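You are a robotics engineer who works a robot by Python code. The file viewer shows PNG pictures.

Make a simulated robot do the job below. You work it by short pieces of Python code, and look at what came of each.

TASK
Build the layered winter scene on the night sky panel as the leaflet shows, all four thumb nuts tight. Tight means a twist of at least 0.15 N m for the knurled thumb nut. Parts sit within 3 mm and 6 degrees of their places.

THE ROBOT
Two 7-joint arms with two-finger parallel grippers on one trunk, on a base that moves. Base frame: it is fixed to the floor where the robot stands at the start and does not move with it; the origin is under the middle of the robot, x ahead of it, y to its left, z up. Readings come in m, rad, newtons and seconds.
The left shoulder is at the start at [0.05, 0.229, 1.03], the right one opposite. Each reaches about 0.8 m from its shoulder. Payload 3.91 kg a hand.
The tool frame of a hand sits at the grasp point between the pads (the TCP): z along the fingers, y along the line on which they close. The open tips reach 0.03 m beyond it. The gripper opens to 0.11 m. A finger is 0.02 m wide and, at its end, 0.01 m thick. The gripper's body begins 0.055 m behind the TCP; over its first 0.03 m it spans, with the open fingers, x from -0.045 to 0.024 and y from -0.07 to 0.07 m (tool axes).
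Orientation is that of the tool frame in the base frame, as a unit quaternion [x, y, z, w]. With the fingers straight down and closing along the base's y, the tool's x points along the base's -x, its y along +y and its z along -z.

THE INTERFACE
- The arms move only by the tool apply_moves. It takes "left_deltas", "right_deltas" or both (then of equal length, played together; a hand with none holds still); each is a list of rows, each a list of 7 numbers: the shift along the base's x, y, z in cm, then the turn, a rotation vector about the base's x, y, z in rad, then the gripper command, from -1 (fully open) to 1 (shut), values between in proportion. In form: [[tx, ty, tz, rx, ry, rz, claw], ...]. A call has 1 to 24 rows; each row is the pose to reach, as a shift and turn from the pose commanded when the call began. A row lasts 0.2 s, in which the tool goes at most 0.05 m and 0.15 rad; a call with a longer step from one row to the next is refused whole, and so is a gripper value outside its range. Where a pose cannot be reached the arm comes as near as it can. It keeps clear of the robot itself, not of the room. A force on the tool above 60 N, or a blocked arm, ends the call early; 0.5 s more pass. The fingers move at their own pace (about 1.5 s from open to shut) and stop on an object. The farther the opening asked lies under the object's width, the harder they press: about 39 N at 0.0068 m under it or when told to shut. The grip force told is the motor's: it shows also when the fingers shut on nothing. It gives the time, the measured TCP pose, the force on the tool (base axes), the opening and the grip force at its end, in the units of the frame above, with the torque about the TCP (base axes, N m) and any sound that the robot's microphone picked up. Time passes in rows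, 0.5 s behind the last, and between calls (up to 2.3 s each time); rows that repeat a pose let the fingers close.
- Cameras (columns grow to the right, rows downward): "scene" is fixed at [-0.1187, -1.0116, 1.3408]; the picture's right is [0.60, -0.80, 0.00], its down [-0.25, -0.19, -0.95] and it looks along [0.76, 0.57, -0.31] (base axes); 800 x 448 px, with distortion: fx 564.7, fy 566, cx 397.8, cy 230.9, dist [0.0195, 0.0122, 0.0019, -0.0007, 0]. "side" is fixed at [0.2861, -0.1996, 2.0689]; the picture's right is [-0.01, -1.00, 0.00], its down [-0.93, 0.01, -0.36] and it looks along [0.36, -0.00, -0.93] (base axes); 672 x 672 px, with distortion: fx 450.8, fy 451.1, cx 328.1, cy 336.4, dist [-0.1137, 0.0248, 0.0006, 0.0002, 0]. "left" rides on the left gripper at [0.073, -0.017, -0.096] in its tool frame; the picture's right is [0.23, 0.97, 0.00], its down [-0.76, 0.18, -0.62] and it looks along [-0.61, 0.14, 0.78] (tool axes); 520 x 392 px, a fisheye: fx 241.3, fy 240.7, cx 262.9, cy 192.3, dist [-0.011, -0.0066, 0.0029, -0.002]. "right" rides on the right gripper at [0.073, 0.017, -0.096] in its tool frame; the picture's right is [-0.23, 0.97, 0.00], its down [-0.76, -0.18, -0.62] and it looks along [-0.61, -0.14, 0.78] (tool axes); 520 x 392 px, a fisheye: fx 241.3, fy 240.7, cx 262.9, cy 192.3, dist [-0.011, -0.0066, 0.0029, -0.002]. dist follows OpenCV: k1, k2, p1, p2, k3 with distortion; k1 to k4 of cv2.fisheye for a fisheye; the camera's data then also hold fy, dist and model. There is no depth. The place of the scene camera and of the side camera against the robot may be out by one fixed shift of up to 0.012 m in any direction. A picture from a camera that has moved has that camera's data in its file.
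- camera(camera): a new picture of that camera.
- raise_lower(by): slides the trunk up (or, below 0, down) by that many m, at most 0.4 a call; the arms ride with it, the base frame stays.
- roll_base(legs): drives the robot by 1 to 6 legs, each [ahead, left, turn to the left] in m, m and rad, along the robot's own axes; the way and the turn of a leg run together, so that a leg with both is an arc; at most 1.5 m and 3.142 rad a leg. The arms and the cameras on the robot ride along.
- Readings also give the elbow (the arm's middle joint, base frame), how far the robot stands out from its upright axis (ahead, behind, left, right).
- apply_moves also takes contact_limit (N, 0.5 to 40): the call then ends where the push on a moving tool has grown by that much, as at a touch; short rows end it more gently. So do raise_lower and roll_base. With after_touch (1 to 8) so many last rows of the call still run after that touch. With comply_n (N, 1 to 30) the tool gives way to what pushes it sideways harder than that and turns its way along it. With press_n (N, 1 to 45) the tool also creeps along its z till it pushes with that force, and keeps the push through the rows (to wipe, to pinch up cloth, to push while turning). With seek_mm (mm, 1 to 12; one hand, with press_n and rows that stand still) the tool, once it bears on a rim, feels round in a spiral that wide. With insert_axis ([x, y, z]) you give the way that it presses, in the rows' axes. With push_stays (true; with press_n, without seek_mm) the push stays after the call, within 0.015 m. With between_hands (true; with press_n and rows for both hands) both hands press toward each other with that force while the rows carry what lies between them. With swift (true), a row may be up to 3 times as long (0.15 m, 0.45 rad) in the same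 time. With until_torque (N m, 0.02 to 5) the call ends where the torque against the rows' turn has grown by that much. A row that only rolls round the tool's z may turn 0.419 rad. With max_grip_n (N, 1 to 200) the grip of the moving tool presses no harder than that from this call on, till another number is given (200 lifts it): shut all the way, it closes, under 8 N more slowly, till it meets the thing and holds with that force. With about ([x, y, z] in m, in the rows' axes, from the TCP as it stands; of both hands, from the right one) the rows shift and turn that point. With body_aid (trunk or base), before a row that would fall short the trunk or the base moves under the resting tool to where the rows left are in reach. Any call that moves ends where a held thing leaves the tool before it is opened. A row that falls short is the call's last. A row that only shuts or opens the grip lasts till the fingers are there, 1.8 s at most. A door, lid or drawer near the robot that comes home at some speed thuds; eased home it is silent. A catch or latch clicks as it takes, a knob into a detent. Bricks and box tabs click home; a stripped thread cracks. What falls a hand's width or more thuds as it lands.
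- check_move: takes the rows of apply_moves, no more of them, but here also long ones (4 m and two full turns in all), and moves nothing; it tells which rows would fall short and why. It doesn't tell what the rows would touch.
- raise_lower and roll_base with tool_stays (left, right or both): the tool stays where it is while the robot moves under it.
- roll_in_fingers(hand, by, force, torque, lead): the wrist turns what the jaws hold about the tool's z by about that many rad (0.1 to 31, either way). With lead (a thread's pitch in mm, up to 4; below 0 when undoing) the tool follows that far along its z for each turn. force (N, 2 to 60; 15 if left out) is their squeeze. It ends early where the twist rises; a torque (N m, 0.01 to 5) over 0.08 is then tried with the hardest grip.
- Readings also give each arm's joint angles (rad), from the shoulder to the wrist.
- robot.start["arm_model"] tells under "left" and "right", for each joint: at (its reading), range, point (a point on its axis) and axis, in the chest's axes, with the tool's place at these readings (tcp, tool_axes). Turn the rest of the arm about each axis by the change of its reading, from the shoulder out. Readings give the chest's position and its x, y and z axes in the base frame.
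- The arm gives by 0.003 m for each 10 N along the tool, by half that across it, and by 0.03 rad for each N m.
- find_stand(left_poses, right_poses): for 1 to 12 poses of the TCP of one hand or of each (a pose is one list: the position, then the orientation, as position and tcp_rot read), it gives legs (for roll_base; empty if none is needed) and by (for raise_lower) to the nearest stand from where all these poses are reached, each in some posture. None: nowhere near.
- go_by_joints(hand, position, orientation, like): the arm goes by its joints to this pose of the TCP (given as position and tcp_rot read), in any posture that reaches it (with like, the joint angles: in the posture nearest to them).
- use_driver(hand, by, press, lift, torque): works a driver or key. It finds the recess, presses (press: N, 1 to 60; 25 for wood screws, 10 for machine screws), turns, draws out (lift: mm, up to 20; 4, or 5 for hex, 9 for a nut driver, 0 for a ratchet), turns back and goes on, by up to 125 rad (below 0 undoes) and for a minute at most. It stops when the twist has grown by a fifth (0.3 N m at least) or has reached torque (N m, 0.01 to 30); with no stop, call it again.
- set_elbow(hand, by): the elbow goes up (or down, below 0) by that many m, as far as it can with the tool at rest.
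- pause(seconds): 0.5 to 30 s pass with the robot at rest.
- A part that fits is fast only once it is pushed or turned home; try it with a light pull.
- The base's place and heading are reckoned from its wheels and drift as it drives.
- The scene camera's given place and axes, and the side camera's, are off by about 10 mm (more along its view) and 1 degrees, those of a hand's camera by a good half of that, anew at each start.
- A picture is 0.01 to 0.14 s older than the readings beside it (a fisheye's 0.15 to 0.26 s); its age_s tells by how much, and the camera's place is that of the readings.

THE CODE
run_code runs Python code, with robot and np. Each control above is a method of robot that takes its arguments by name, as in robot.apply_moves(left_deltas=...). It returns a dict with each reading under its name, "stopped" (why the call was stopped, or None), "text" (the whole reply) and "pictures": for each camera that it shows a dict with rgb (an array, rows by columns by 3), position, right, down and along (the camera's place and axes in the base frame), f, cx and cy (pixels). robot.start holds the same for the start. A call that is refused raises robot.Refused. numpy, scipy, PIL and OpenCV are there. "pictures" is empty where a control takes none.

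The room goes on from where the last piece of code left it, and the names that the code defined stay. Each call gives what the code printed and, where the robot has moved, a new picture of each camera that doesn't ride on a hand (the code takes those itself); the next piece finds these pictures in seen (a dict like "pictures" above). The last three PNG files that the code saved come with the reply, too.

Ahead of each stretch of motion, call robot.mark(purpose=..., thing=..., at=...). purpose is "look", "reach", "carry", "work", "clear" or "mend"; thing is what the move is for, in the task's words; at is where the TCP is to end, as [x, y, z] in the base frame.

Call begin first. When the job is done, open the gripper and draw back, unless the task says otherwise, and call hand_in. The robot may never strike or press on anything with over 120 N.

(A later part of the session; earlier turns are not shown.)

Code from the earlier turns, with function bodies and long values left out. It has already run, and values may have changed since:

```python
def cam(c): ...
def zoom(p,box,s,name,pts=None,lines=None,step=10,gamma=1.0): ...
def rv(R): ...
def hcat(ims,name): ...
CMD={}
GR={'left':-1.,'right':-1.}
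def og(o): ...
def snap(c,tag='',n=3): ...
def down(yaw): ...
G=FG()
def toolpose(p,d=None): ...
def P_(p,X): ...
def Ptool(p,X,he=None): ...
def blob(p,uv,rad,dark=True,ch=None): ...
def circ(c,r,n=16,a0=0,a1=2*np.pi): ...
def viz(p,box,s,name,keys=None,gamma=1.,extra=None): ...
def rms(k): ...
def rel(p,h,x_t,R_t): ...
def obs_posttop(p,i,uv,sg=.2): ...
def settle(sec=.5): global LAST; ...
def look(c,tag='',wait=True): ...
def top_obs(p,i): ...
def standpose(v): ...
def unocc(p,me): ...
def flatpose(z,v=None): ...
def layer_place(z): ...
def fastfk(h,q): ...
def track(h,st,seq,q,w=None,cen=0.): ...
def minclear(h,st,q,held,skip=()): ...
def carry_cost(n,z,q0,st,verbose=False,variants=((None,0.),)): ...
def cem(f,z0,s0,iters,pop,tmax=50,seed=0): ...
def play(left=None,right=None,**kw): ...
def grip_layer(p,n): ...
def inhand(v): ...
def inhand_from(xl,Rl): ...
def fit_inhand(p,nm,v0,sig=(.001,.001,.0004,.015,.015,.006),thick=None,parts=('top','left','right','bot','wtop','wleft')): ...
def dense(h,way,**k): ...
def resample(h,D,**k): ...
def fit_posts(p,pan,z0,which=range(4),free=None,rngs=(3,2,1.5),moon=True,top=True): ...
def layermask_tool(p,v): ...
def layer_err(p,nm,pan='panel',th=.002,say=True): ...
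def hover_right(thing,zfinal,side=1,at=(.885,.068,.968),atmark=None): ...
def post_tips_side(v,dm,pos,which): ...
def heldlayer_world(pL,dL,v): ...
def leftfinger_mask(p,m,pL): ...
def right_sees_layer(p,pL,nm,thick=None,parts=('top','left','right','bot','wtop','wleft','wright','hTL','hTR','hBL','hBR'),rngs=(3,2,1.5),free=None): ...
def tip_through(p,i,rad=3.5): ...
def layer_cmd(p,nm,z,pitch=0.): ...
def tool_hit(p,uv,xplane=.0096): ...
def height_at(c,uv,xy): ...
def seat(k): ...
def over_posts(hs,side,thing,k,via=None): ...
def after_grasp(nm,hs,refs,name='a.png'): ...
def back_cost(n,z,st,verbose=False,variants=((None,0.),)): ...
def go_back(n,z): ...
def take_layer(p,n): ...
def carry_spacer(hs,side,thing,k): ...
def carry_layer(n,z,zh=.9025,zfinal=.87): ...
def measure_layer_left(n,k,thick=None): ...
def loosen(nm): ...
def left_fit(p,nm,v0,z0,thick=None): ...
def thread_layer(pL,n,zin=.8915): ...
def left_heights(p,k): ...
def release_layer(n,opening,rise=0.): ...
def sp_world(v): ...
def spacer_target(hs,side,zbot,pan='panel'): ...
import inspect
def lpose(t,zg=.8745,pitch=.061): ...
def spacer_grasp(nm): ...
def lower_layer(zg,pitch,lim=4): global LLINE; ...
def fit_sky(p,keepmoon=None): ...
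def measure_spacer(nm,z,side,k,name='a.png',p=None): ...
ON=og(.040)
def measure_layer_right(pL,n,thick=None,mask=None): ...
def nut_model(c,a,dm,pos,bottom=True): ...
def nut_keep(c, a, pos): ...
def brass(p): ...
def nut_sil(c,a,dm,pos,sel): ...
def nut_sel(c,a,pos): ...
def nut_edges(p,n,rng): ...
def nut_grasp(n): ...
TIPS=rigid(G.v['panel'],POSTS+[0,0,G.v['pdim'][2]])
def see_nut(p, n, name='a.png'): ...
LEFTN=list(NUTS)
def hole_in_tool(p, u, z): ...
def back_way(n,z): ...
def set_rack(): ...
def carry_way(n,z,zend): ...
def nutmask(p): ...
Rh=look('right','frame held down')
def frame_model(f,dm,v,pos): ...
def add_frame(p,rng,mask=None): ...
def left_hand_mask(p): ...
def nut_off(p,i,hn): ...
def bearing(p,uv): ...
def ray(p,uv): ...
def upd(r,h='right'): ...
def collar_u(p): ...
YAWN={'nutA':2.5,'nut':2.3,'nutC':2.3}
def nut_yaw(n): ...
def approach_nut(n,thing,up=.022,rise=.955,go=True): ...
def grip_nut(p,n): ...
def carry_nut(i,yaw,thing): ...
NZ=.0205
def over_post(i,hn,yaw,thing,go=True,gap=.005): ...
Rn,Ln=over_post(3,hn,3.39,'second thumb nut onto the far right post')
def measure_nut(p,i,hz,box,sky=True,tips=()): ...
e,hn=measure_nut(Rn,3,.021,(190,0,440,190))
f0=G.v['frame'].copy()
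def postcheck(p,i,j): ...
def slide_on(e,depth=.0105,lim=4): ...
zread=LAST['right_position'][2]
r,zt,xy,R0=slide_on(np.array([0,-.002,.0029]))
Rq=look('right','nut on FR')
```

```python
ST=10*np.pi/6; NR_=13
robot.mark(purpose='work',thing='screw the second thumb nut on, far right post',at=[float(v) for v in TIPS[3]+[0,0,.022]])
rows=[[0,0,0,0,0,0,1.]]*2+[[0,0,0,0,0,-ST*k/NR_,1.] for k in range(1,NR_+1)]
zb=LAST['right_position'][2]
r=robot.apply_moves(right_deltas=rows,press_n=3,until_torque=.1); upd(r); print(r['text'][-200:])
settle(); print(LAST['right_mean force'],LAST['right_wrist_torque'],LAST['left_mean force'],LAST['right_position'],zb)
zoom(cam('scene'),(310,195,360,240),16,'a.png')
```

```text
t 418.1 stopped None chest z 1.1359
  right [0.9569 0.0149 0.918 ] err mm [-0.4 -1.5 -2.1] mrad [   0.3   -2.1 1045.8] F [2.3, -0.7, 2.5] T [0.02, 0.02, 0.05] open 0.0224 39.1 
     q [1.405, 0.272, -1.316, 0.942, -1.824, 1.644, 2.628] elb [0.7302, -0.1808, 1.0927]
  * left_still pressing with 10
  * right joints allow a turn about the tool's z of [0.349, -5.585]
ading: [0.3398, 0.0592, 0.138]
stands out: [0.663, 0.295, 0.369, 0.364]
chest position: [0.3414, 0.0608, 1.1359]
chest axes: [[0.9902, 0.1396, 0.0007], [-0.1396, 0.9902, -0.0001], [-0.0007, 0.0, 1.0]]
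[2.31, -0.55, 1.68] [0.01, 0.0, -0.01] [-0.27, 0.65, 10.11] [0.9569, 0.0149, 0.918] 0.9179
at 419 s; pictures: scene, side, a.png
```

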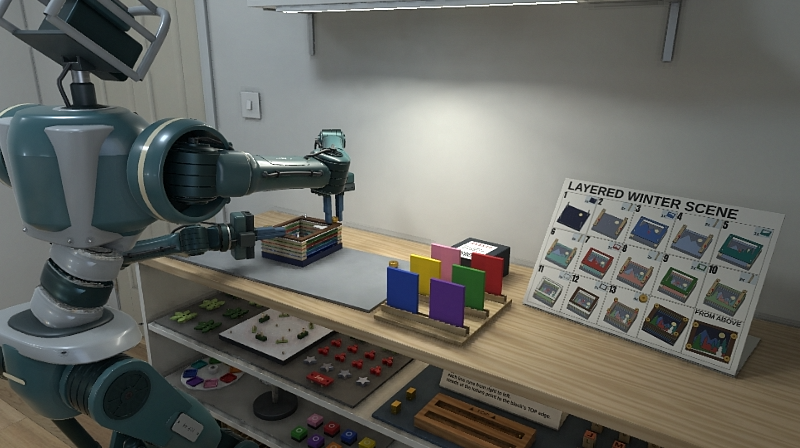

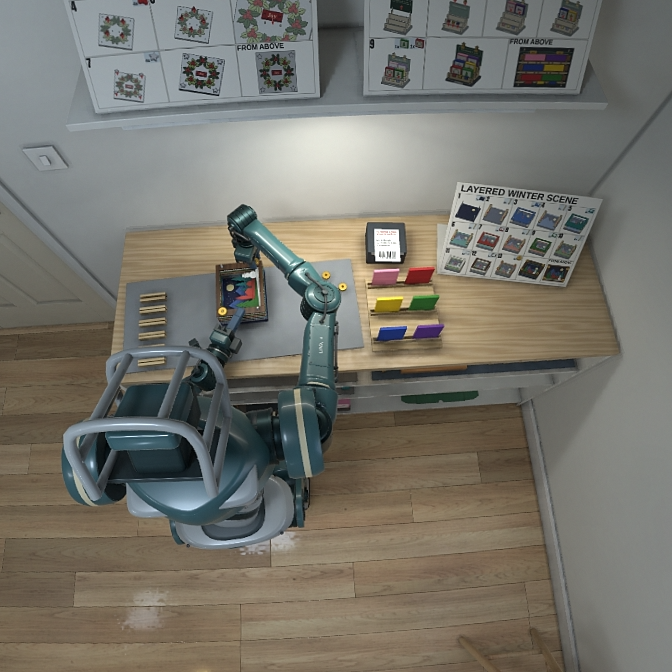

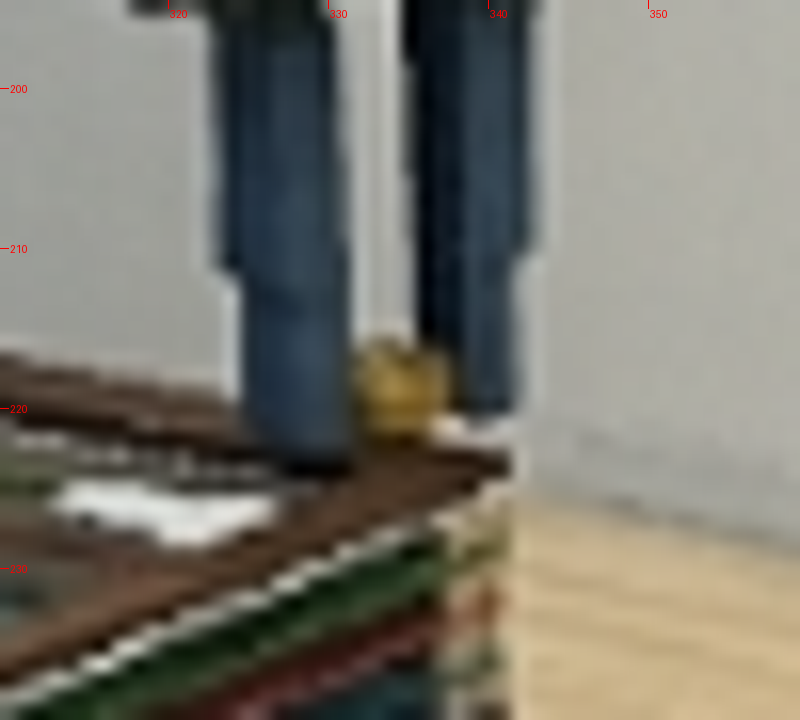

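```python
GO=og(.032); GL=og(.0218)
def back_stroke(ang=ST,g=GL,dxy=(0,0),dz=0):
    n=int(np.ceil(ang/.41)); rows=[[0,0,0,0,0,0,GO]]+[[dxy[0]*100*k/n,dxy[1]*100*k/n,dz*100*k/n,0,0,ang*k/n,GO] for k in range(1,n+1)]
    rows+=[rows[-1][:6]+[GO],rows[-1][:6]+[g]]
    r=robot.apply_moves(right_deltas=rows); upd(r); GR['right']=g; return r
def fwd_stroke(ang=ST,g=GL,tq=.1,step=.41):
    n=int(np.ceil(ang/step)); rows=[[0,0,-.1*ang/(2*np.pi)*k/n,0,0,-ang*k/n,g] for k in range(1,n+1)]
    q0=LAST['right_joint angles'][6]; r=robot.apply_moves(right_deltas=rows,until_torque=tq); upd(r); print('turned',round(r['right_joint angles'][6]-q0,2)); return r
r=back_stroke(dxy=(.0002,0)); assert not r['stopped']
r=fwd_stroke()
```

```text
t 422.9 stopped None chest z 1.1359
  right [0.9563 0.0153 0.9166] err mm [-0.6  0.4 -1.4] mrad [   -0.3     2.1 -1041.5] F [-0.9, -2.6, 1.4] T [0.0, 0.0, 0.01] open 0.024 10.3 
     q [1.491, 0.284, -1.508, 0.939, -1.658, 1.559, -2.601] elb [0.7326, -0.1874, 1.1098]
  * left_mean force [0.25, 0.47, 10.26]
  * left_still pressing with 10
  * right_mean force [0.01, -0.95, 0.31]
  * right joints allow a turn about the tool's z of [5.585, -0.349]
t 425.9 stopped None chest z 1.1346
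  right [0.9559 0.0147 0.9153] err mm [-0.4 -0.6 -1.3] mrad [   1.3    6.5 1041.5] F [-0.5, -2.4, 0.0] T [-0.08, -0.01, 0.01] open 0.024 10.6 
     q [1.412, 0.269, -1.333, 0.932, -1.808, 1.639, 2.623] elb [0.7321, -0.1805, 1.0928]
  * left_still pressing with 10
  * right joints allow a turn about the tool's z of [0.349, -5.585]
turned 5.22
at 426 s; pictures: scene, side
```

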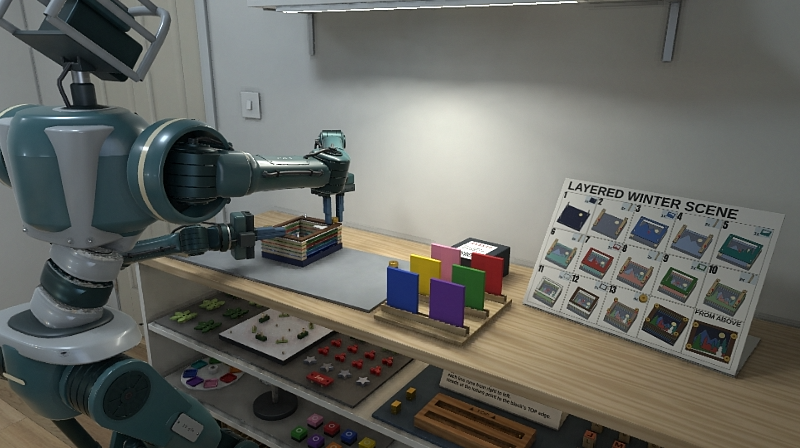

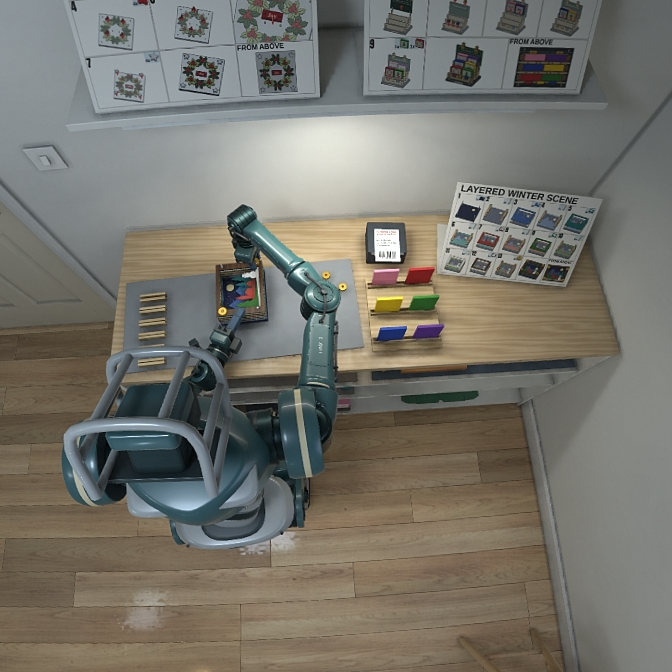

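```python
r=back_stroke(dxy=(0,-.0002),dz=.0012); assert not r['stopped']
r=fwd_stroke()
if not r['stopped']:
    r=back_stroke(dz=.0006); assert not r['stopped']
    r=fwd_stroke()
print(r['text'][-250:])
```

```text
t 430.4 stopped None chest z 1.1347
  right [0.956  0.015  0.9174] err mm [0.1 0.3 2.1] mrad [   -0.     -8.2 -1045.5] F [1.4, 1.0, -0.5] T [0.02, -0.01, 0.01] open 0.0245 11.4 
     q [1.492, 0.284, -1.51, 0.939, -1.655, 1.557, -2.597] elb [0.7337, -0.1842, 1.1115]
  * left_mean force [-0.16, 0.27, 10.09]
  * left_still pressing with 10
  * right_mean force [0.46, 0.36, -0.3]
  * right joints allow a turn about the tool's z of [5.585, -0.349]
t 433.6 stopped None chest z 1.1343
  right [0.9572 0.016  0.9156] err mm [ 1.2  1.  -1.8] mrad [  -5.9    5.3 1048.3] F [-0.9, 0.1, 0.7] T [-0.06, 0.02, -0.04] open 0.0235 8.5 
     q [1.417, 0.269, -1.34, 0.934, -1.805, 1.637, 2.625] elb [0.7331, -0.1811, 1.0901]
  * left_still pressing with 10
  * right joints allow a turn about the tool's z of [0.349, -5.585]
turned 5.22
t 437.6 stopped None chest z 1.1343
  right [0.9569 0.0146 0.9173] err mm [-0.3 -1.4  1.7] mrad [   10.5    -4.4 -1046.3] F [-0.9, 0.3, 0.4] T [-0.06, 0.0, 0.02] open 0.0233 8.9 
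     q [1.494, 0.288, -1.511, 0.944, -1.651, 1.553, -2.599] elb [0.7339, -0.1857, 1.113]
  * left_mean force [0.03, 0.38, 10.27]
  * left_still pressing with 10
  * right_mean force [-0.36, 0.02, 0.18]
  * right joints allow a turn about the tool's z of [5.585, -0.349]
t 439.8 stopped stopped in row 9 (right hand): the torque grew by the amount asked; the commanded pose is now the measured one chest z 1.1376
  right [0.9571 0.015  0.917 ] err mm [ 0.2  0.4 -0.3] mrad [    9.7     7.8 -2851.9] F [2.4, -1.0, 0.7] T [-0.03, -0.01, -0.02] open 0.0242 12.6 
     q [1.461, 0.283, -1.449, 0.942, -1.712, 1.58, 0.251] elb [0.7321, -0.1828, 1.1045]
  * left_still pressing with 10
  * right joints allow a turn about the tool's z of [2.793, -3.142]
  * stopped in row 9 (right hand) the torque grew by the amount asked; the commanded pose is now the measured one
turned 2.85
 0.363]
chest position: [0.3411, 0.0603, 1.1376]
chest axes: [[0.9902, 0.1396, 0.0006], [-0.1396, 0.9902, -0.0002], [-0.0007, 0.0001, 1.0]]
stopped in row 9 (right hand): the torque grew by the amount asked; the commanded pose is now the measured one
at 440 s; pictures: scene, side
```

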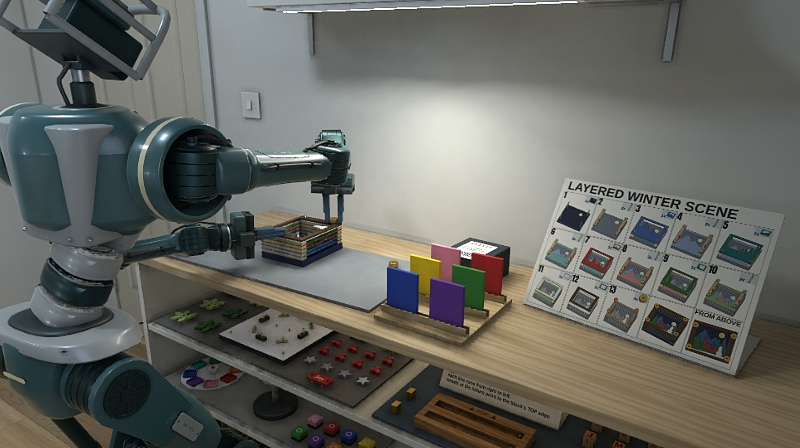

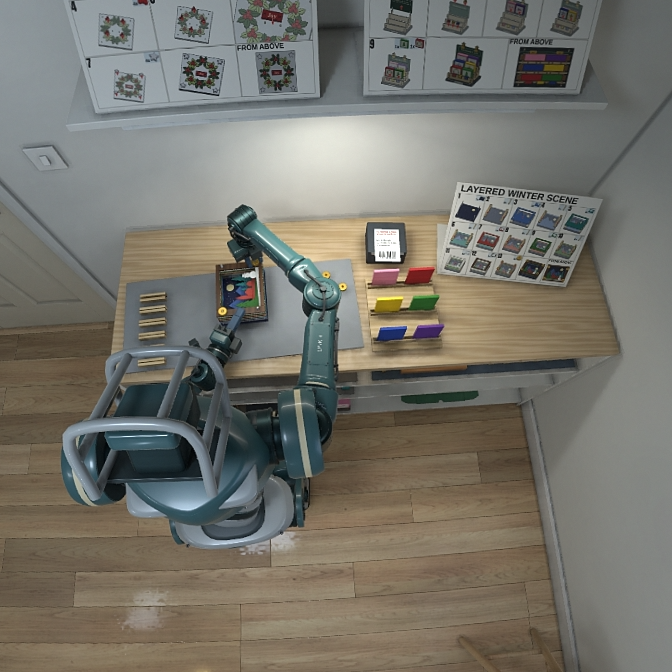

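```python
def tighten(tq=.24,step=.04,n=22,shut=True):
    q0=LAST['right_joint angles'][6]
    rows=([[0,0,0,0,0,0,1.]] if shut else [])+[[0,0,0,0,0,-step*k,1.] for k in range(1,n+1)]
    r=robot.apply_moves(right_deltas=rows,until_torque=tq); upd(r); GR['right']=1.; print('turned',round(r['right_joint angles'][6]-q0,3),'twist now',r['right_wrist_torque'][2]); return r
r=tighten(); print(r['text'][-250:])
settle(); print(LAST['right_mean force'],LAST['right_wrist_torque'],LAST['left_mean force'],LAST['left_wrist_torque'],LAST['right_opening'])
```

```text
t 446.6 stopped None chest z 1.1374
  right [0.9565 0.0146 0.917 ] err mm [-0.6 -0.4  0. ] mrad [   1.8    0.1 -872. ] F [1.7, -0.9, 0.3] T [0.02, -0.11, 0.23] open 0.0221 31.5 
     q [1.45, 0.284, -1.424, 0.948, -1.735, 1.592, 1.124] elb [0.7318, -0.1869, 1.103]
  * left_still pressing with 10
  * right joints allow a turn about the tool's z of [1.92, -4.014]
turned 0.873 twist now 0.23
travel left (down, up): [-0.354, 0.149]
robot x, y, heading: [0.3398, 0.0592, 0.138]
stands out: [0.685, 0.295, 0.369, 0.364]
chest position: [0.3413, 0.0602, 1.1374]
chest axes: [[0.9902, 0.1396, 0.0005], [-0.1396, 0.9902, 0.0], [-0.0005, 0.0, 1.0]]
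[1.99, -0.24, 0.29] [0.02, -0.05, 0.18] [-0.66, 0.43, 10.38] [-0.13, -0.29, -0.01] 0.0221
at 447 s; pictures: scene, side
```

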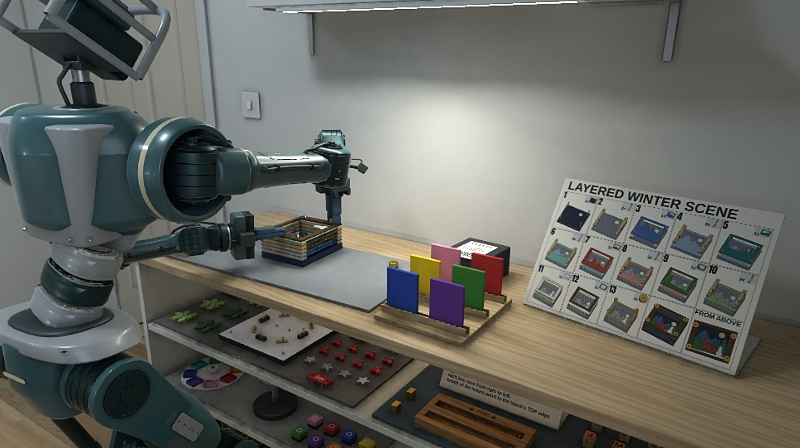

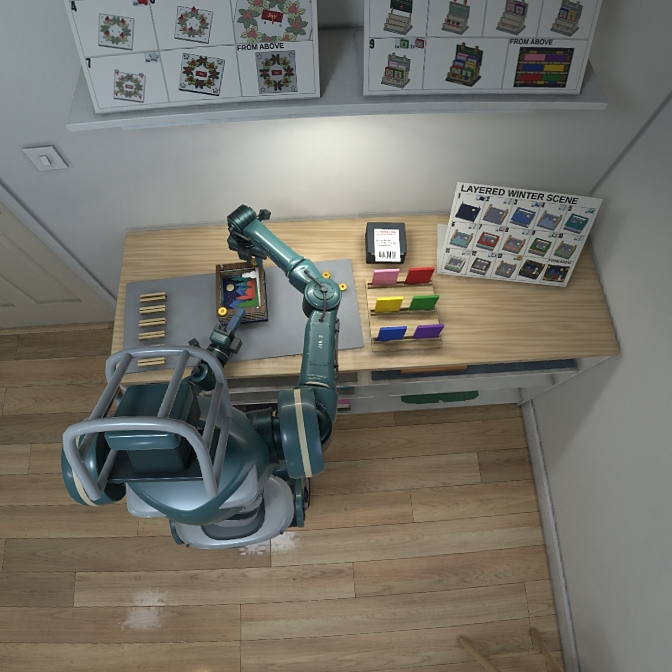

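```python
qa=snap('right','FR before last')
r=tighten(tq=.08,step=.03,n=10,shut=False); print(r['text'][-150:])
settle(); print(LAST['right_mean force'],LAST['right_wrist_torque'],LAST['right_opening'],LAST['right_finger_force'])
qb=snap('right','FR after last')
hcat([zoom(qa,(215,120,295,200),8,None,gamma=.8),zoom(qb,(215,120,295,200),8,None,gamma=.8)],'a.png')
```

```text
t 449.3 stopped stopped in row 6 (right hand): the torque grew by the amount asked; the commanded pose is now the measured one chest z 1.1375
  right [0.9568 0.0163 0.9174] err mm [0.3 1.7 0.4] mrad [  -2.    -1.7 -134.6] F [1.9, 0.3, 0.0] T [0.05, -0.09, -0.16] open 0.0221 31.5 
     q [1.447, 0.284, -1.421, 0.951, -1.74, 1.592, 1.262] elb [0.7318, -0.1869, 1.103]
  * left_still pressing with 10
  * right joints allow a turn about the tool's z of [1.745, -4.189]
  * stopped in row 6 (right hand) the torque grew by the amount asked; the commanded pose is now the measured one
turned 0.135 twist now -0.16
9902, -0.0002], [-0.0005, 0.0001, 1.0]]
stopped in row 6 (right hand): the torque grew by the amount asked; the commanded pose is now the measured one
[1.58, 0.19, -0.21] [0.07, -0.03, -0.17] 0.0221 31.4
at 450 s; pictures: scene, side, a.png
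```

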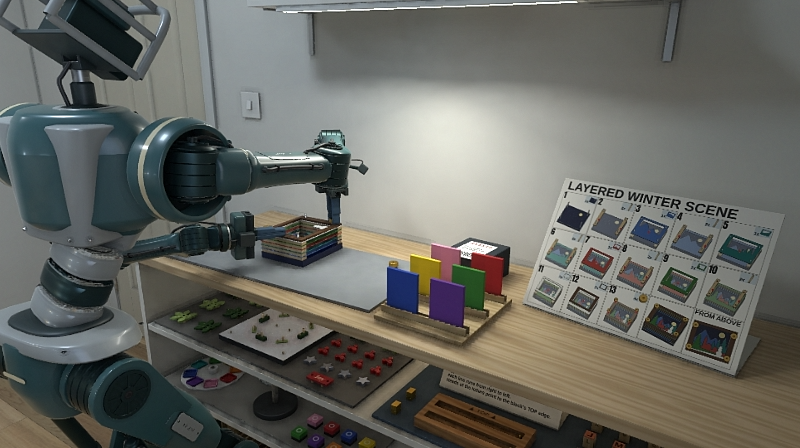

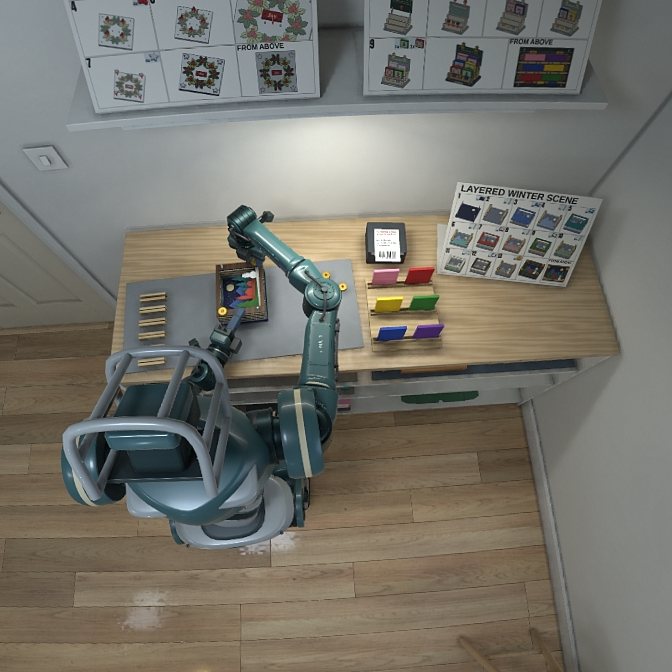

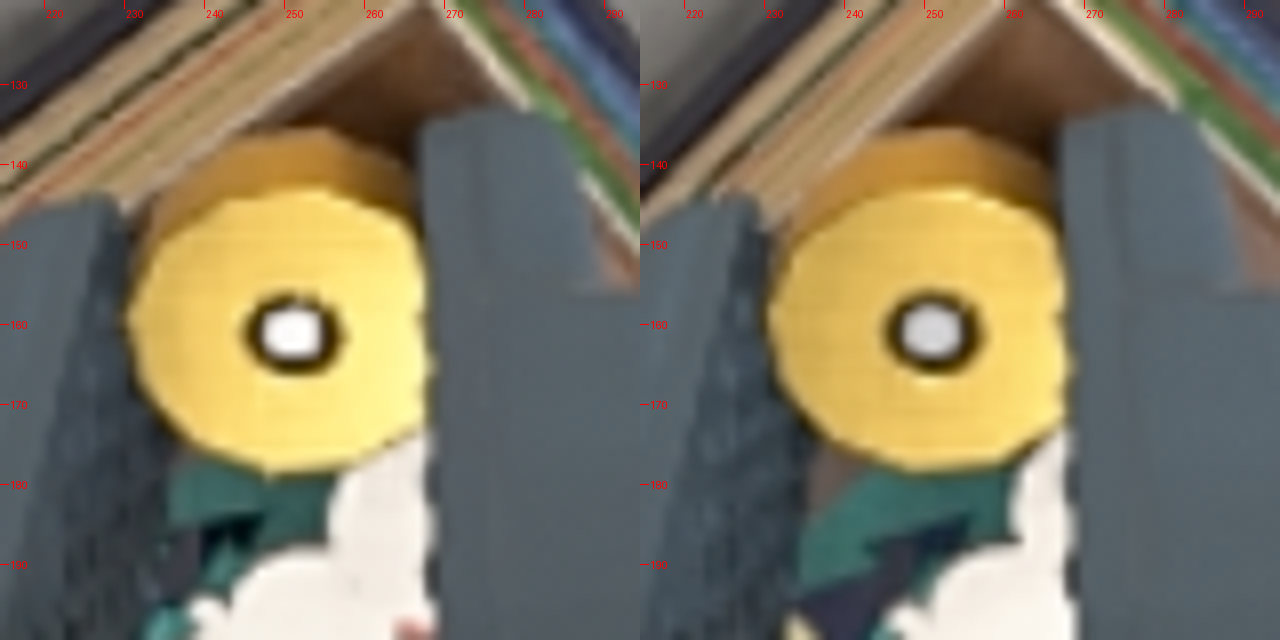

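```python
YAWN['nut']=1.75
robot.mark(purpose='clear',thing='second thumb nut',at=[float(v) for v in CMD['right'][0]+[0,0,.03]])
play(right=[(CMD['right'][0],CMD['right'][1],og(.036))])
pn=approach_nut('nut','third thumb nut'); see_nut(pn,'nut')
```

```text
t 451.0 stopped None chest z 1.1375
  right [0.9562 0.0144 0.9167] err mm [-0.6 -1.9 -0.7] mrad [ 1.5 -2.4 12.1] F [-1.0, 0.4, -1.6] T [0.04, -0.01, 0.02] open 0.0363 0.0 
     q [1.449, 0.284, -1.421, 0.949, -1.74, 1.592, 1.25] elb [0.7318, -0.1869, 1.103]
  * left_mean force [0.11, 0.46, 10.33]
  * left_still pressing with 10
  * right_mean force [0.65, -0.04, -0.35]
  * right joints allow a turn about the tool's z of [1.745, -4.189]
22 [ 1.35  0.76 -1.47  1.14 -1.69  1.46 -1.26] elbow [ 0.6815 -0.3255  1.0885]
t 455.7 stopped None chest z 1.1375
  right [ 0.9511 -0.1978  0.8609] err mm [ 0.2 -0.9 -1.6] mrad [-0.3  2.8  8.7] F [0.1, 0.0, 0.2] T [-0.01, 0.02, -0.02] open 0.0393 0.0 
     q [1.349, 0.764, -1.464, 1.129, -1.696, 1.463, -1.272] elb [0.6821, -0.3247, 1.086]
  * left_still pressing with 10
  * right joints allow a turn about the tool's z of [4.189, -1.745]
hole pred [249.9924 143.0179] seen [248.3514 140.7802]
nut [ 0.9495 -0.1968  0.8203] angle [0.3888] yaw 1.6978152023158337 in tool mm [ 2.3852 -2.0541 41.4778] tool-cmd [ 1.2052 -1.8133 -0.6806] (36, 0.87)
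at 456 s; pictures: scene, side, a.png
```

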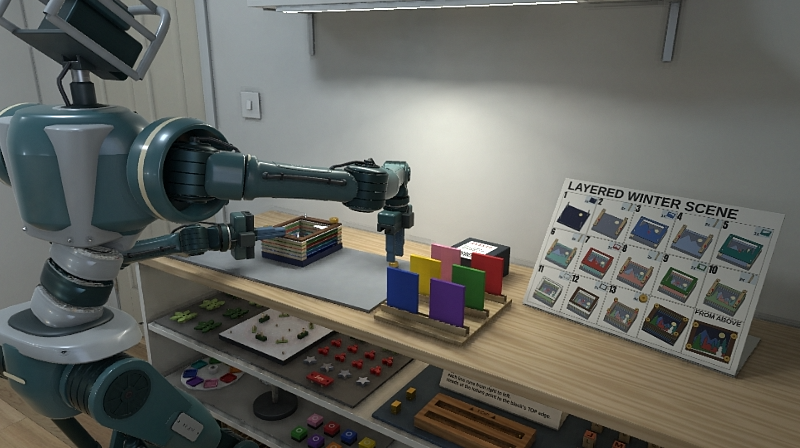

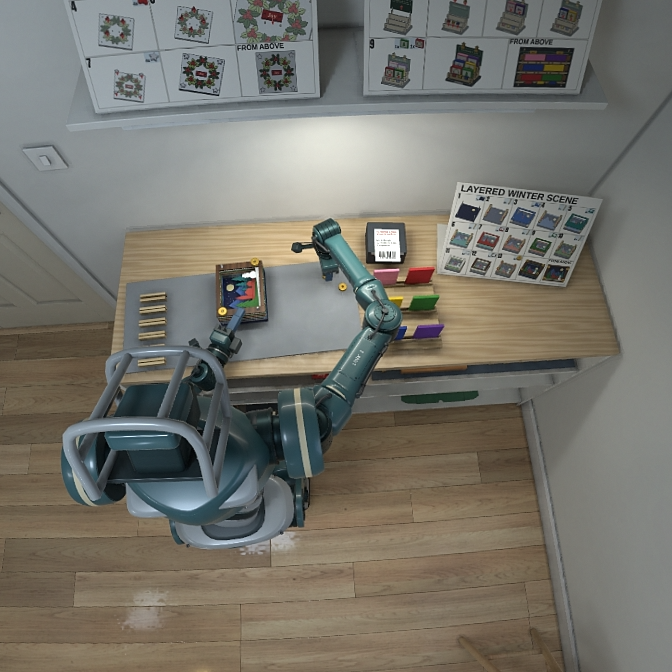

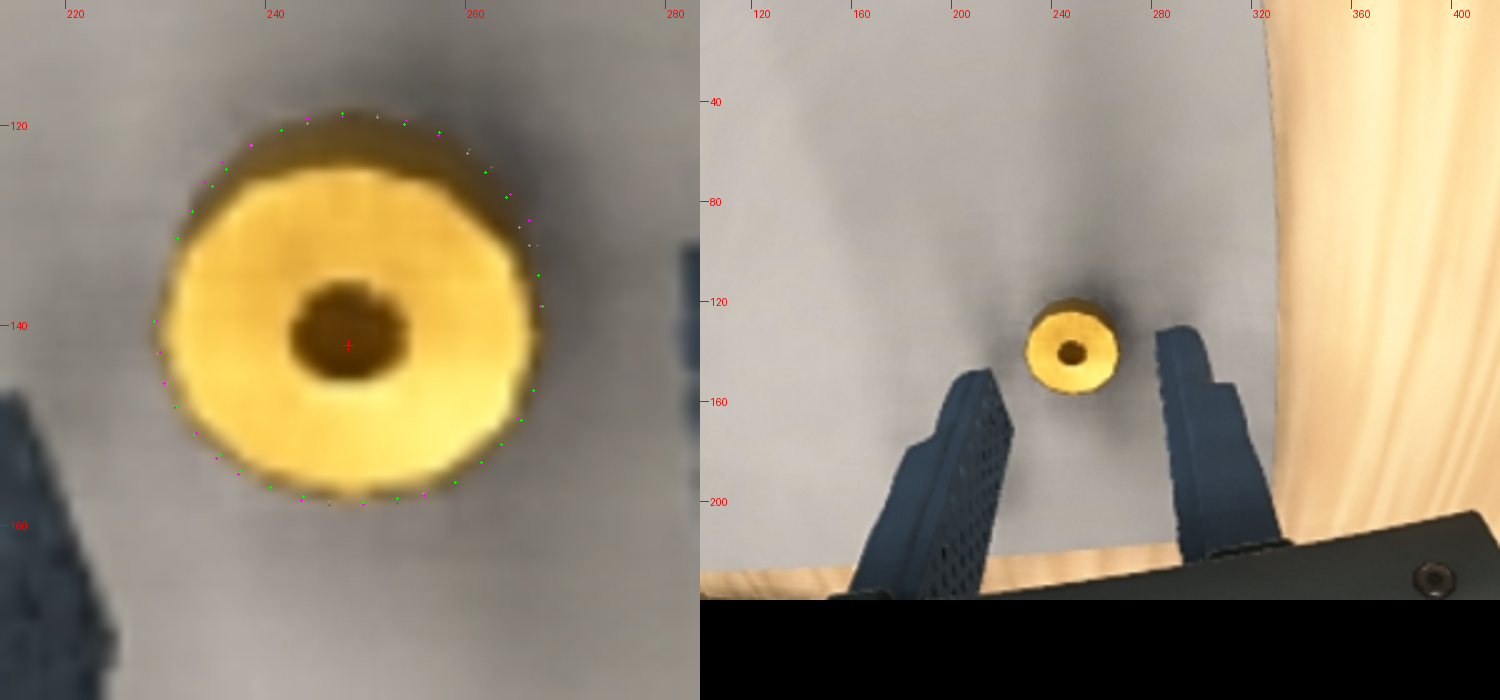

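```python
G.v['anut']=np.array([.45])
def grip_nut(p,n):
    x,R=toolpose(p); c=G.v[n]-R[:,0]*.0001
    xg,Rg=rel(p,'right',c+[0,0,NZ],down(nut_yaw(n))); print('shift',(xg-CMD['right'][0])*1e3,rv(Rg@CMD['right'][1].T)*1e3)
    p0=CMD['right'][0]
    s=[(np.r_[p0[:2]+(xg[:2]-p0[:2])*a,p0[2]+(xg[2]-p0[2])*b],Rg,ON) for a,b in((.7,.2),(1,.6),(1,.9),(1,1),(1,1))]+[(xg,Rg,1.)]
    r=play(right=s); LEFTN.remove(n); assert not r['stopped'] and .021<r['right_opening']<.0255
    q=look('right',n+' gripped'); x,R=toolpose(q); print('top in tool',(R.T@(G.v[n]-x))[2],LAST['right_opening'],LAST['right_finger_force']); return q
qn=grip_nut(pn,'nut')
hn=np.array([0,0,.0208])
# the commanded pose, as I keep it, lies off the true one by what the last picture showed
OFF=toolpose(pn)[0]-pn['cmd'][0]; BIAS=OFF*[1.25,1,1]; print(OFF)
src=inspect.getsource(over_post).replace("-BIAS*[.8,0,0]","-OFF"); exec(src)
Rn,Ln=over_post(2,hn,3.41,'third thumb nut onto the far left post')
e,hn=measure_nut(Rn,2,.0208,(60,0,310,190))
```

```text
shift [ -2.525    1.7488 -20.9779] [  1.8089  -1.2744 -14.7852]
t 457.9 stopped None chest z 1.1375
  right [ 0.9486 -0.1962  0.8409] err mm [ 0.3 -1.1 -0.6] mrad [-4.9  3.8 13.5] F [0.1, -0.5, 1.0] T [0.0, 0.0, -0.03] open 0.0231 38.7 
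     q [1.314, 0.756, -1.471, 1.124, -1.707, 1.422, -1.257] elb [0.6805, -0.322, 1.0768]
  * left_mean force [-0.03, 0.39, 10.22]
  * left_still pressing with 10
  * right_mean force [0.18, 0.04, 0.08]
  * right joints allow a turn about the tool's z of [4.189, -1.745]
top in tool 0.020737040118279086 0.0231 39.1
[ 0.0012 -0.0018 -0.0007]
19 [ 1.52 -0.02 -1.49  0.66 -1.67  1.58 -2.59]
t 462.6 stopped None chest z 1.1375
  right [0.9459 0.1146 0.9322] err mm [ 0.3 -1.2 -1.8] mrad [ 0.5 -4.   6.3] F [1.1, -0.1, -0.3] T [-0.01, -0.03, 0.0] open 0.0232 39.0 
     q [1.518, -0.021, -1.489, 0.654, -1.67, 1.576, -2.602] elb [0.7242, -0.0882, 1.1189]
  * left_still pressing with 10
  * right joints allow a turn about the tool's z of [5.585, -0.349]
[0.44, 0.37, 10.14]
stars 11 moon (20, 0.36) sd [0.22 0.26 0.4  1.97 1.95 1.93] tool-cmd mm [ 0.67 -1.73  0.21]
frame (42, 0.79) hole [250.5333 161.7621] [-0.293  -0.2283 20.8   ]
collar-tip mm [-0.09 -0.22  3.78] tool-cmd [ 0.63 -1.9  -1.4 ] sd [0.19 0.14 0.22 1.4  1.73 1.38]
at 463 s; pictures: scene, side, a.png
```

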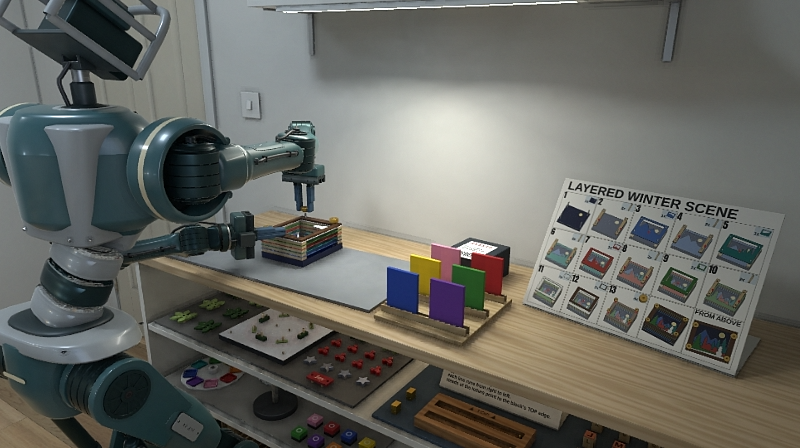

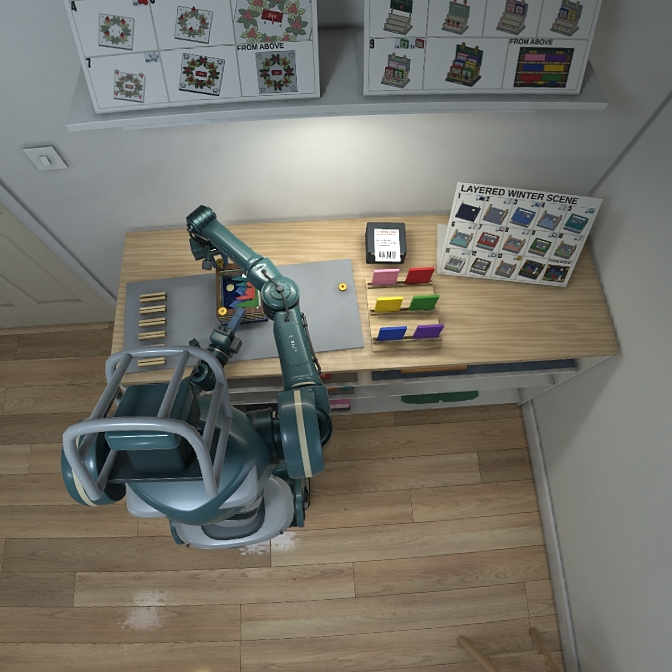

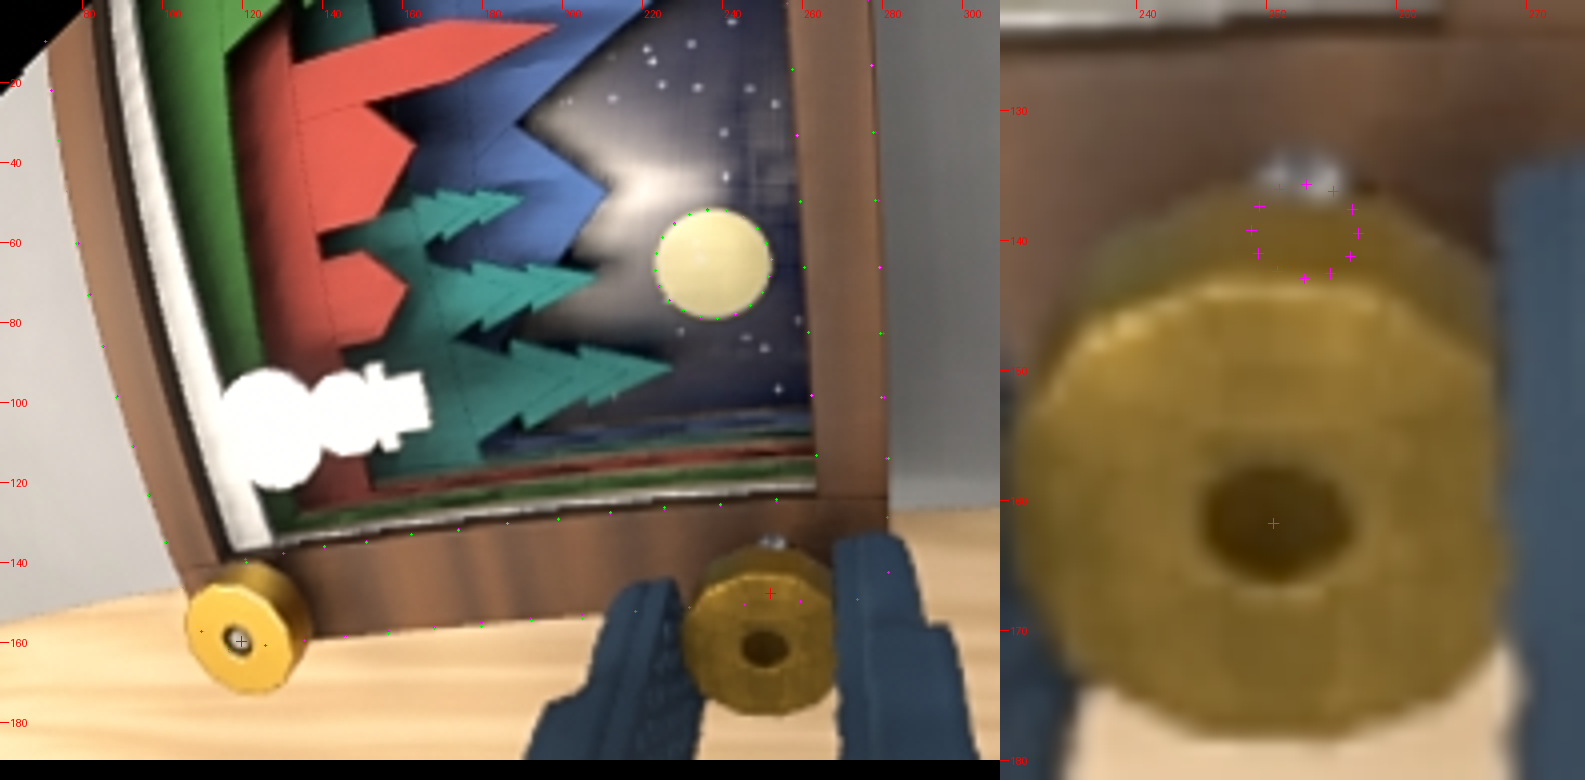

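```python
zread=LAST['right_position'][2]
r,zt,xy,R0=slide_on(np.array([-.0001,-.0001,e[2]])); print('went down mm',(zread-r['right_position'][2])*1e3)
assert zread-r['right_position'][2]>.010
robot.mark(purpose='work',thing='screw the third thumb nut on, far left post',at=[float(v) for v in TIPS[2]+[0,0,.022]])
rows=[[0,0,0,0,0,0,1.]]*2+[[0,0,0,0,0,-ST*k/NR_,1.] for k in range(1,NR_+1)]
r=robot.apply_moves(right_deltas=rows,press_n=3,until_torque=.1); upd(r)
q=snap('right','FL stroke 1'); zoom(q,(215,120,295,200),8,'a.png',gamma=.8)
```

```text
t 465.6 stopped stopped in row 9 (right hand): the force on the tool changed by as much as was asked; the commanded pose now lies on the row's line, as far along as the tool got chest z 1.1375
  right [0.9479 0.1146 0.9186] err mm [0. 0. 0.] mrad [0. 0. 0.] F [2.0, 0.5, -1.1] T [0.02, -0.06, -0.02] open 0.0233 39.2 
     q [1.496, -0.019, -1.497, 0.658, -1.677, 1.553, -2.601] elb [0.7252, -0.0902, 1.1163]
  * left_still pressing with 10
  * right joints allow a turn about the tool's z of [5.585, -0.349]
  * stopped in row 9 (right hand) the force on the tool changed by as much as was asked; the commanded pose now lies on the row's line, as far along as the tool got
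went down mm 15.000000000000014
t 469.4 stopped None chest z 1.1375
  right [0.9462 0.1145 0.9184] err mm [-1.7 -0.1 -0.2] mrad [  -3.3    0.8 1051.4] F [3.4, 0.4, 3.7] T [-0.01, 0.03, 0.02] open 0.0222 39.1 
     q [1.468, -0.024, -1.422, 0.653, -1.754, 1.58, 2.625] elb [0.7242, -0.09, 1.1077]
  * left_still pressing with 10
  * right joints allow a turn about the tool's z of [0.349, -5.585]
at 469 s; pictures: scene, side, a.png
```

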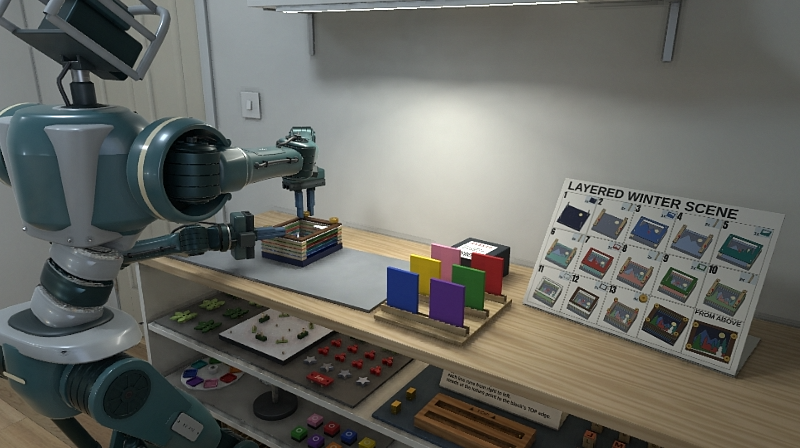

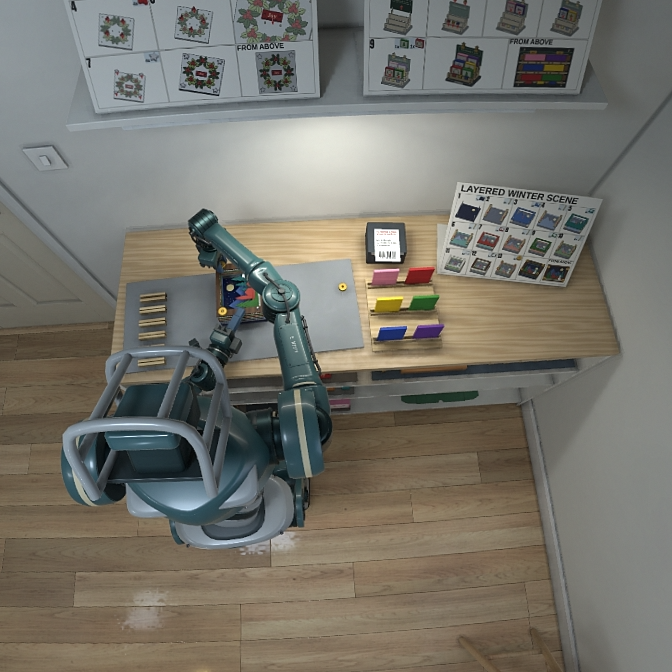

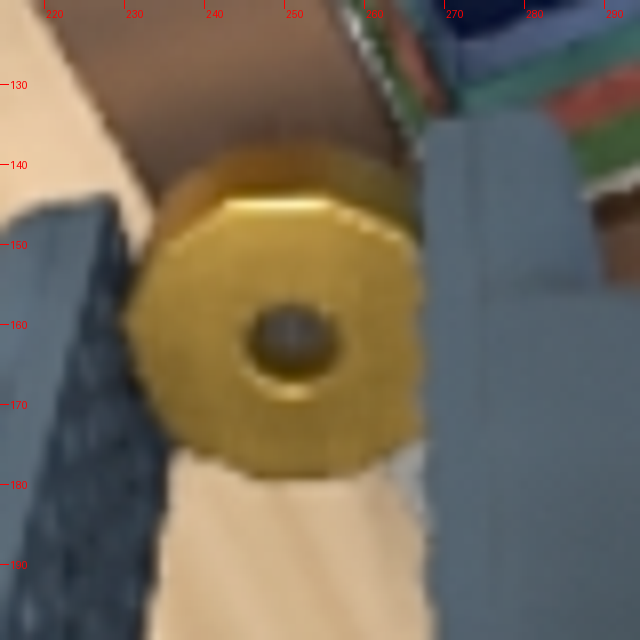

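```python
def run_down(dx=0.,dy=0.,nmax=4):
    for k in range(nmax):
        r=back_stroke(dxy=(dx,dy) if k==0 else (0,0),dz=.0008 if k==0 else .0004); assert not r['stopped']
        r=fwd_stroke()
        if r['stopped']: break
    return r
r=run_down(.0004,0,3); print(r['text'][-150:])
q=snap('right','FL run down'); zoom(q,(215,120,295,200),8,'a.png',gamma=.8)
```

```text
t 474.2 stopped None chest z 1.1375
  right [0.9463 0.115  0.918 ] err mm [ 0.1  0.5 -0.4] mrad [   -5.5     0.3 -1047.2] F [-0.9, -1.7, 0.4] T [0.02, 0.04, -0.01] open 0.0242 14.3 
     q [1.51, -0.033, -1.545, 0.634, -1.634, 1.543, -2.613] elb [0.7228, -0.0855, 1.1173]
  * left_mean force [0.17, 0.09, 10.33]
  * left_still pressing with 10
  * right_mean force [-0.06, -0.28, 0.37]
  * right joints allow a turn about the tool's z of [5.585, -0.349]
t 477.3 stopped None chest z 1.138
  right [0.946  0.1145 0.9166] err mm [-0.3 -0.5 -1.4] mrad [  -1.     0.9 1042.8] F [3.4, -0.3, 0.1] T [0.0, 0.01, 0.03] open 0.0239 14.2 
     q [1.468, -0.023, -1.431, 0.658, -1.751, 1.574, 2.635] elb [0.7229, -0.0908, 1.1048]
  * left_still pressing with 10
  * right joints allow a turn about the tool's z of [0.349, -5.585]
turned 5.25
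t 481.6 stopped None chest z 1.138
  right [0.946  0.115  0.9188] err mm [0.  0.5 2.2] mrad [    6.5    -4.6 -1045. ] F [1.0, 1.6, 1.0] T [0.0, -0.03, 0.01] open 0.0242 11.3 
     q [1.508, -0.021, -1.548, 0.654, -1.634, 1.532, -2.601] elb [0.7252, -0.0909, 1.1208]
  * left_mean force [0.17, 0.12, 10.27]
  * left_still pressing with 10
  * right_mean force [0.29, 0.19, 0.32]
  * right joints allow a turn about the tool's z of [5.585, -0.349]
t 484.8 stopped None chest z 1.1341
  right [0.9465 0.1127 0.9155] err mm [ 0.5 -2.3 -3.3] mrad [  -2.9    9.3 1047.9] F [-1.7, -2.2, 0.1] T [0.0, 0.03, 0.05] open 0.0228 6.5 
     q [1.484, -0.026, -1.459, 0.648, -1.716, 1.571, 2.625] elb [0.7244, -0.0892, 1.1072]
  * left_still pressing with 10
  * right joints allow a turn about the tool's z of [0.349, -5.585]
turned 5.23
t 489.0 stopped None chest z 1.1342
  right [0.946  0.1144 0.9167] err mm [-0.5  1.7  1.2] mrad [    4.     -0.5 -1041.6] F [-2.0, -1.0, 0.0] T [-0.01, 0.04, 0.0] open 0.0242 11.4 
     q [1.515, -0.021, -1.553, 0.653, -1.62, 1.536, -2.608] elb [0.7254, -0.0884, 1.1167]
  * left_mean force [-0.1, -0.07, 10.05]
  * left_still pressing with 10
  * right_mean force [-0.49, -0.26, -0.11]
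  * right joints allow a turn about the tool's z of [5.585, -0.349]
t 491.5 stopped stopped in row 11 (right hand): the torque grew by the amount asked; the commanded pose is now the measured one chest z 1.1393
  right [0.9456 0.1144 0.9166] err mm [-0.4  0.  -0.1] mrad [  -2.1   -8.8 2792.6] F [2.3, 1.0, -0.2] T [-0.08, -0.05, 0.02] open 0.024 10.8 
     q [1.47, -0.021, -1.45, 0.658, -1.728, 1.562, 0.88] elb [0.7255, -0.0894, 1.1115]
  * left_still pressing with 10
  * right joints allow a turn about the tool's z of [2.094, -3.84]
  * stopped in row 11 (right hand) the torque grew by the amount asked; the commanded pose is now the measured one
turned 3.49
902, -0.0001], [-0.0007, 0.0001, 1.0]]
stopped in row 11 (right hand): the torque grew by the amount asked; the commanded pose is now the measured one
at 491 s; pictures: scene, side, a.png
```

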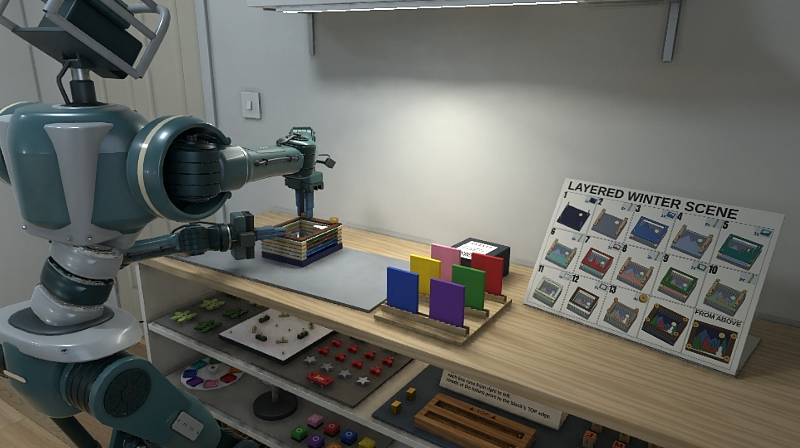

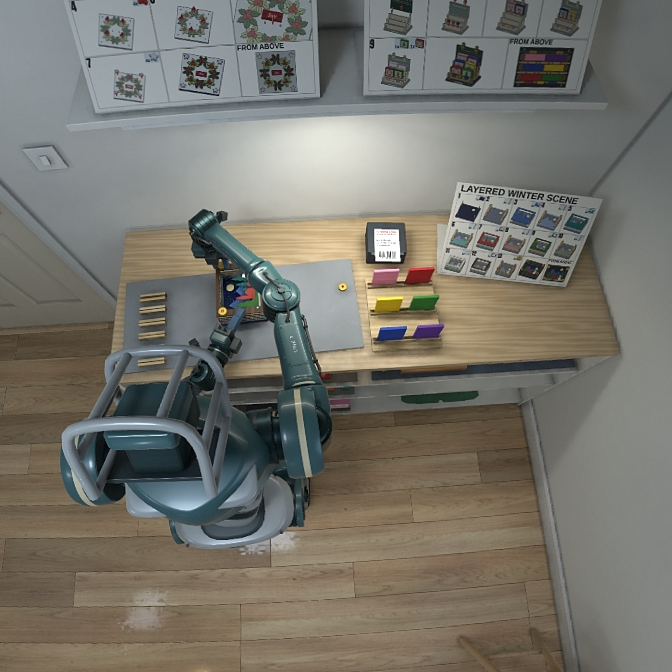

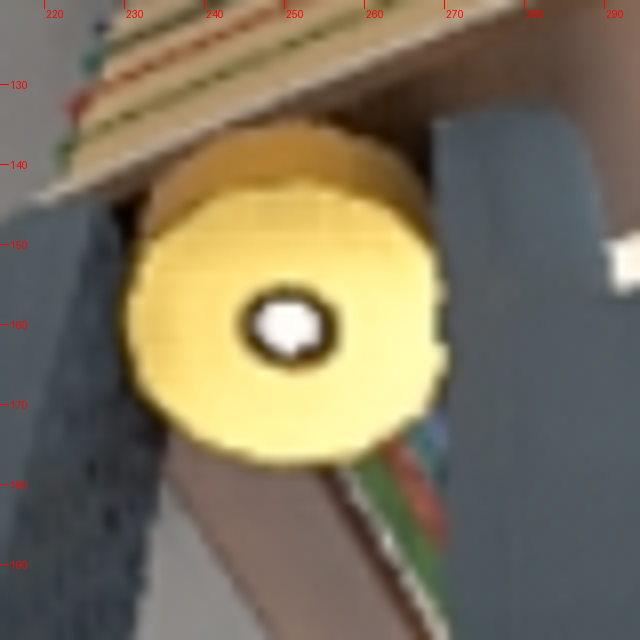

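```python
def final_twist(target=.26):
    r=robot.apply_moves(right_deltas=[[0,0,0,0,0,0,1.]]); upd(r); GR['right']=1.; T0=r['right_wrist_torque'][2]
    qa=snap('right','before twist'); ya=np.array(r['right_joint angles'][6])
    r=tighten(tq=float(np.clip(target-T0,.05,.45)),step=.03,n=20,shut=False); print('start twist',T0,r['stopped'])
    qb=look('right','after twist'); print(LAST['right_mean force'],LAST['right_wrist_torque'],LAST['right_opening'],LAST['right_finger_force'],LAST['left_mean force'])
    hcat([zoom(qa,(215,120,295,200),8,None,gamma=.8),zoom(qb,(215,120,295,200),8,None,gamma=.8)],'a.png'); return r
r=final_twist()
```

```text
t 492.0 stopped None chest z 1.1394
  right [0.9456 0.1144 0.9166] err mm [0. 0. 0.] mrad [-2.1 -1.9  2. ] F [1.1, 2.8, 1.4] T [-0.05, -0.03, 0.0] open 0.0232 37.4 
     q [1.47, -0.019, -1.45, 0.66, -1.728, 1.562, 0.88] elb [0.7255, -0.0894, 1.1115]
  * left_mean force [0.42, -0.27, 10.67]
  * left_still pressing with 10
  * right_mean force [0.72, 0.94, 0.9]
  * right joints allow a turn about the tool's z of [2.094, -3.84]
t 497.1 stopped None chest z 1.1393
  right [0.9456 0.1147 0.9164] err mm [ 0.   0.3 -0.2] mrad [   5.3   -1.8 -600.2] F [1.7, 3.1, 0.0] T [-0.06, -0.02, 0.13] open 0.0224 33.3 
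     q [1.466, -0.016, -1.442, 0.67, -1.742, 1.562, 1.485] elb [0.7237, -0.0935, 1.1078]
  * left_still pressing with 10
  * right joints allow a turn about the tool's z of [1.571, -4.363]
turned 0.605 twist now 0.13
start twist 0.0 None
[1.31, 2.47, 0.56] [-0.03, -0.07, 0.09] 0.0224 33.5 [0.18, -0.22, 10.32]
at 498 s; pictures: scene, side, a.png
```

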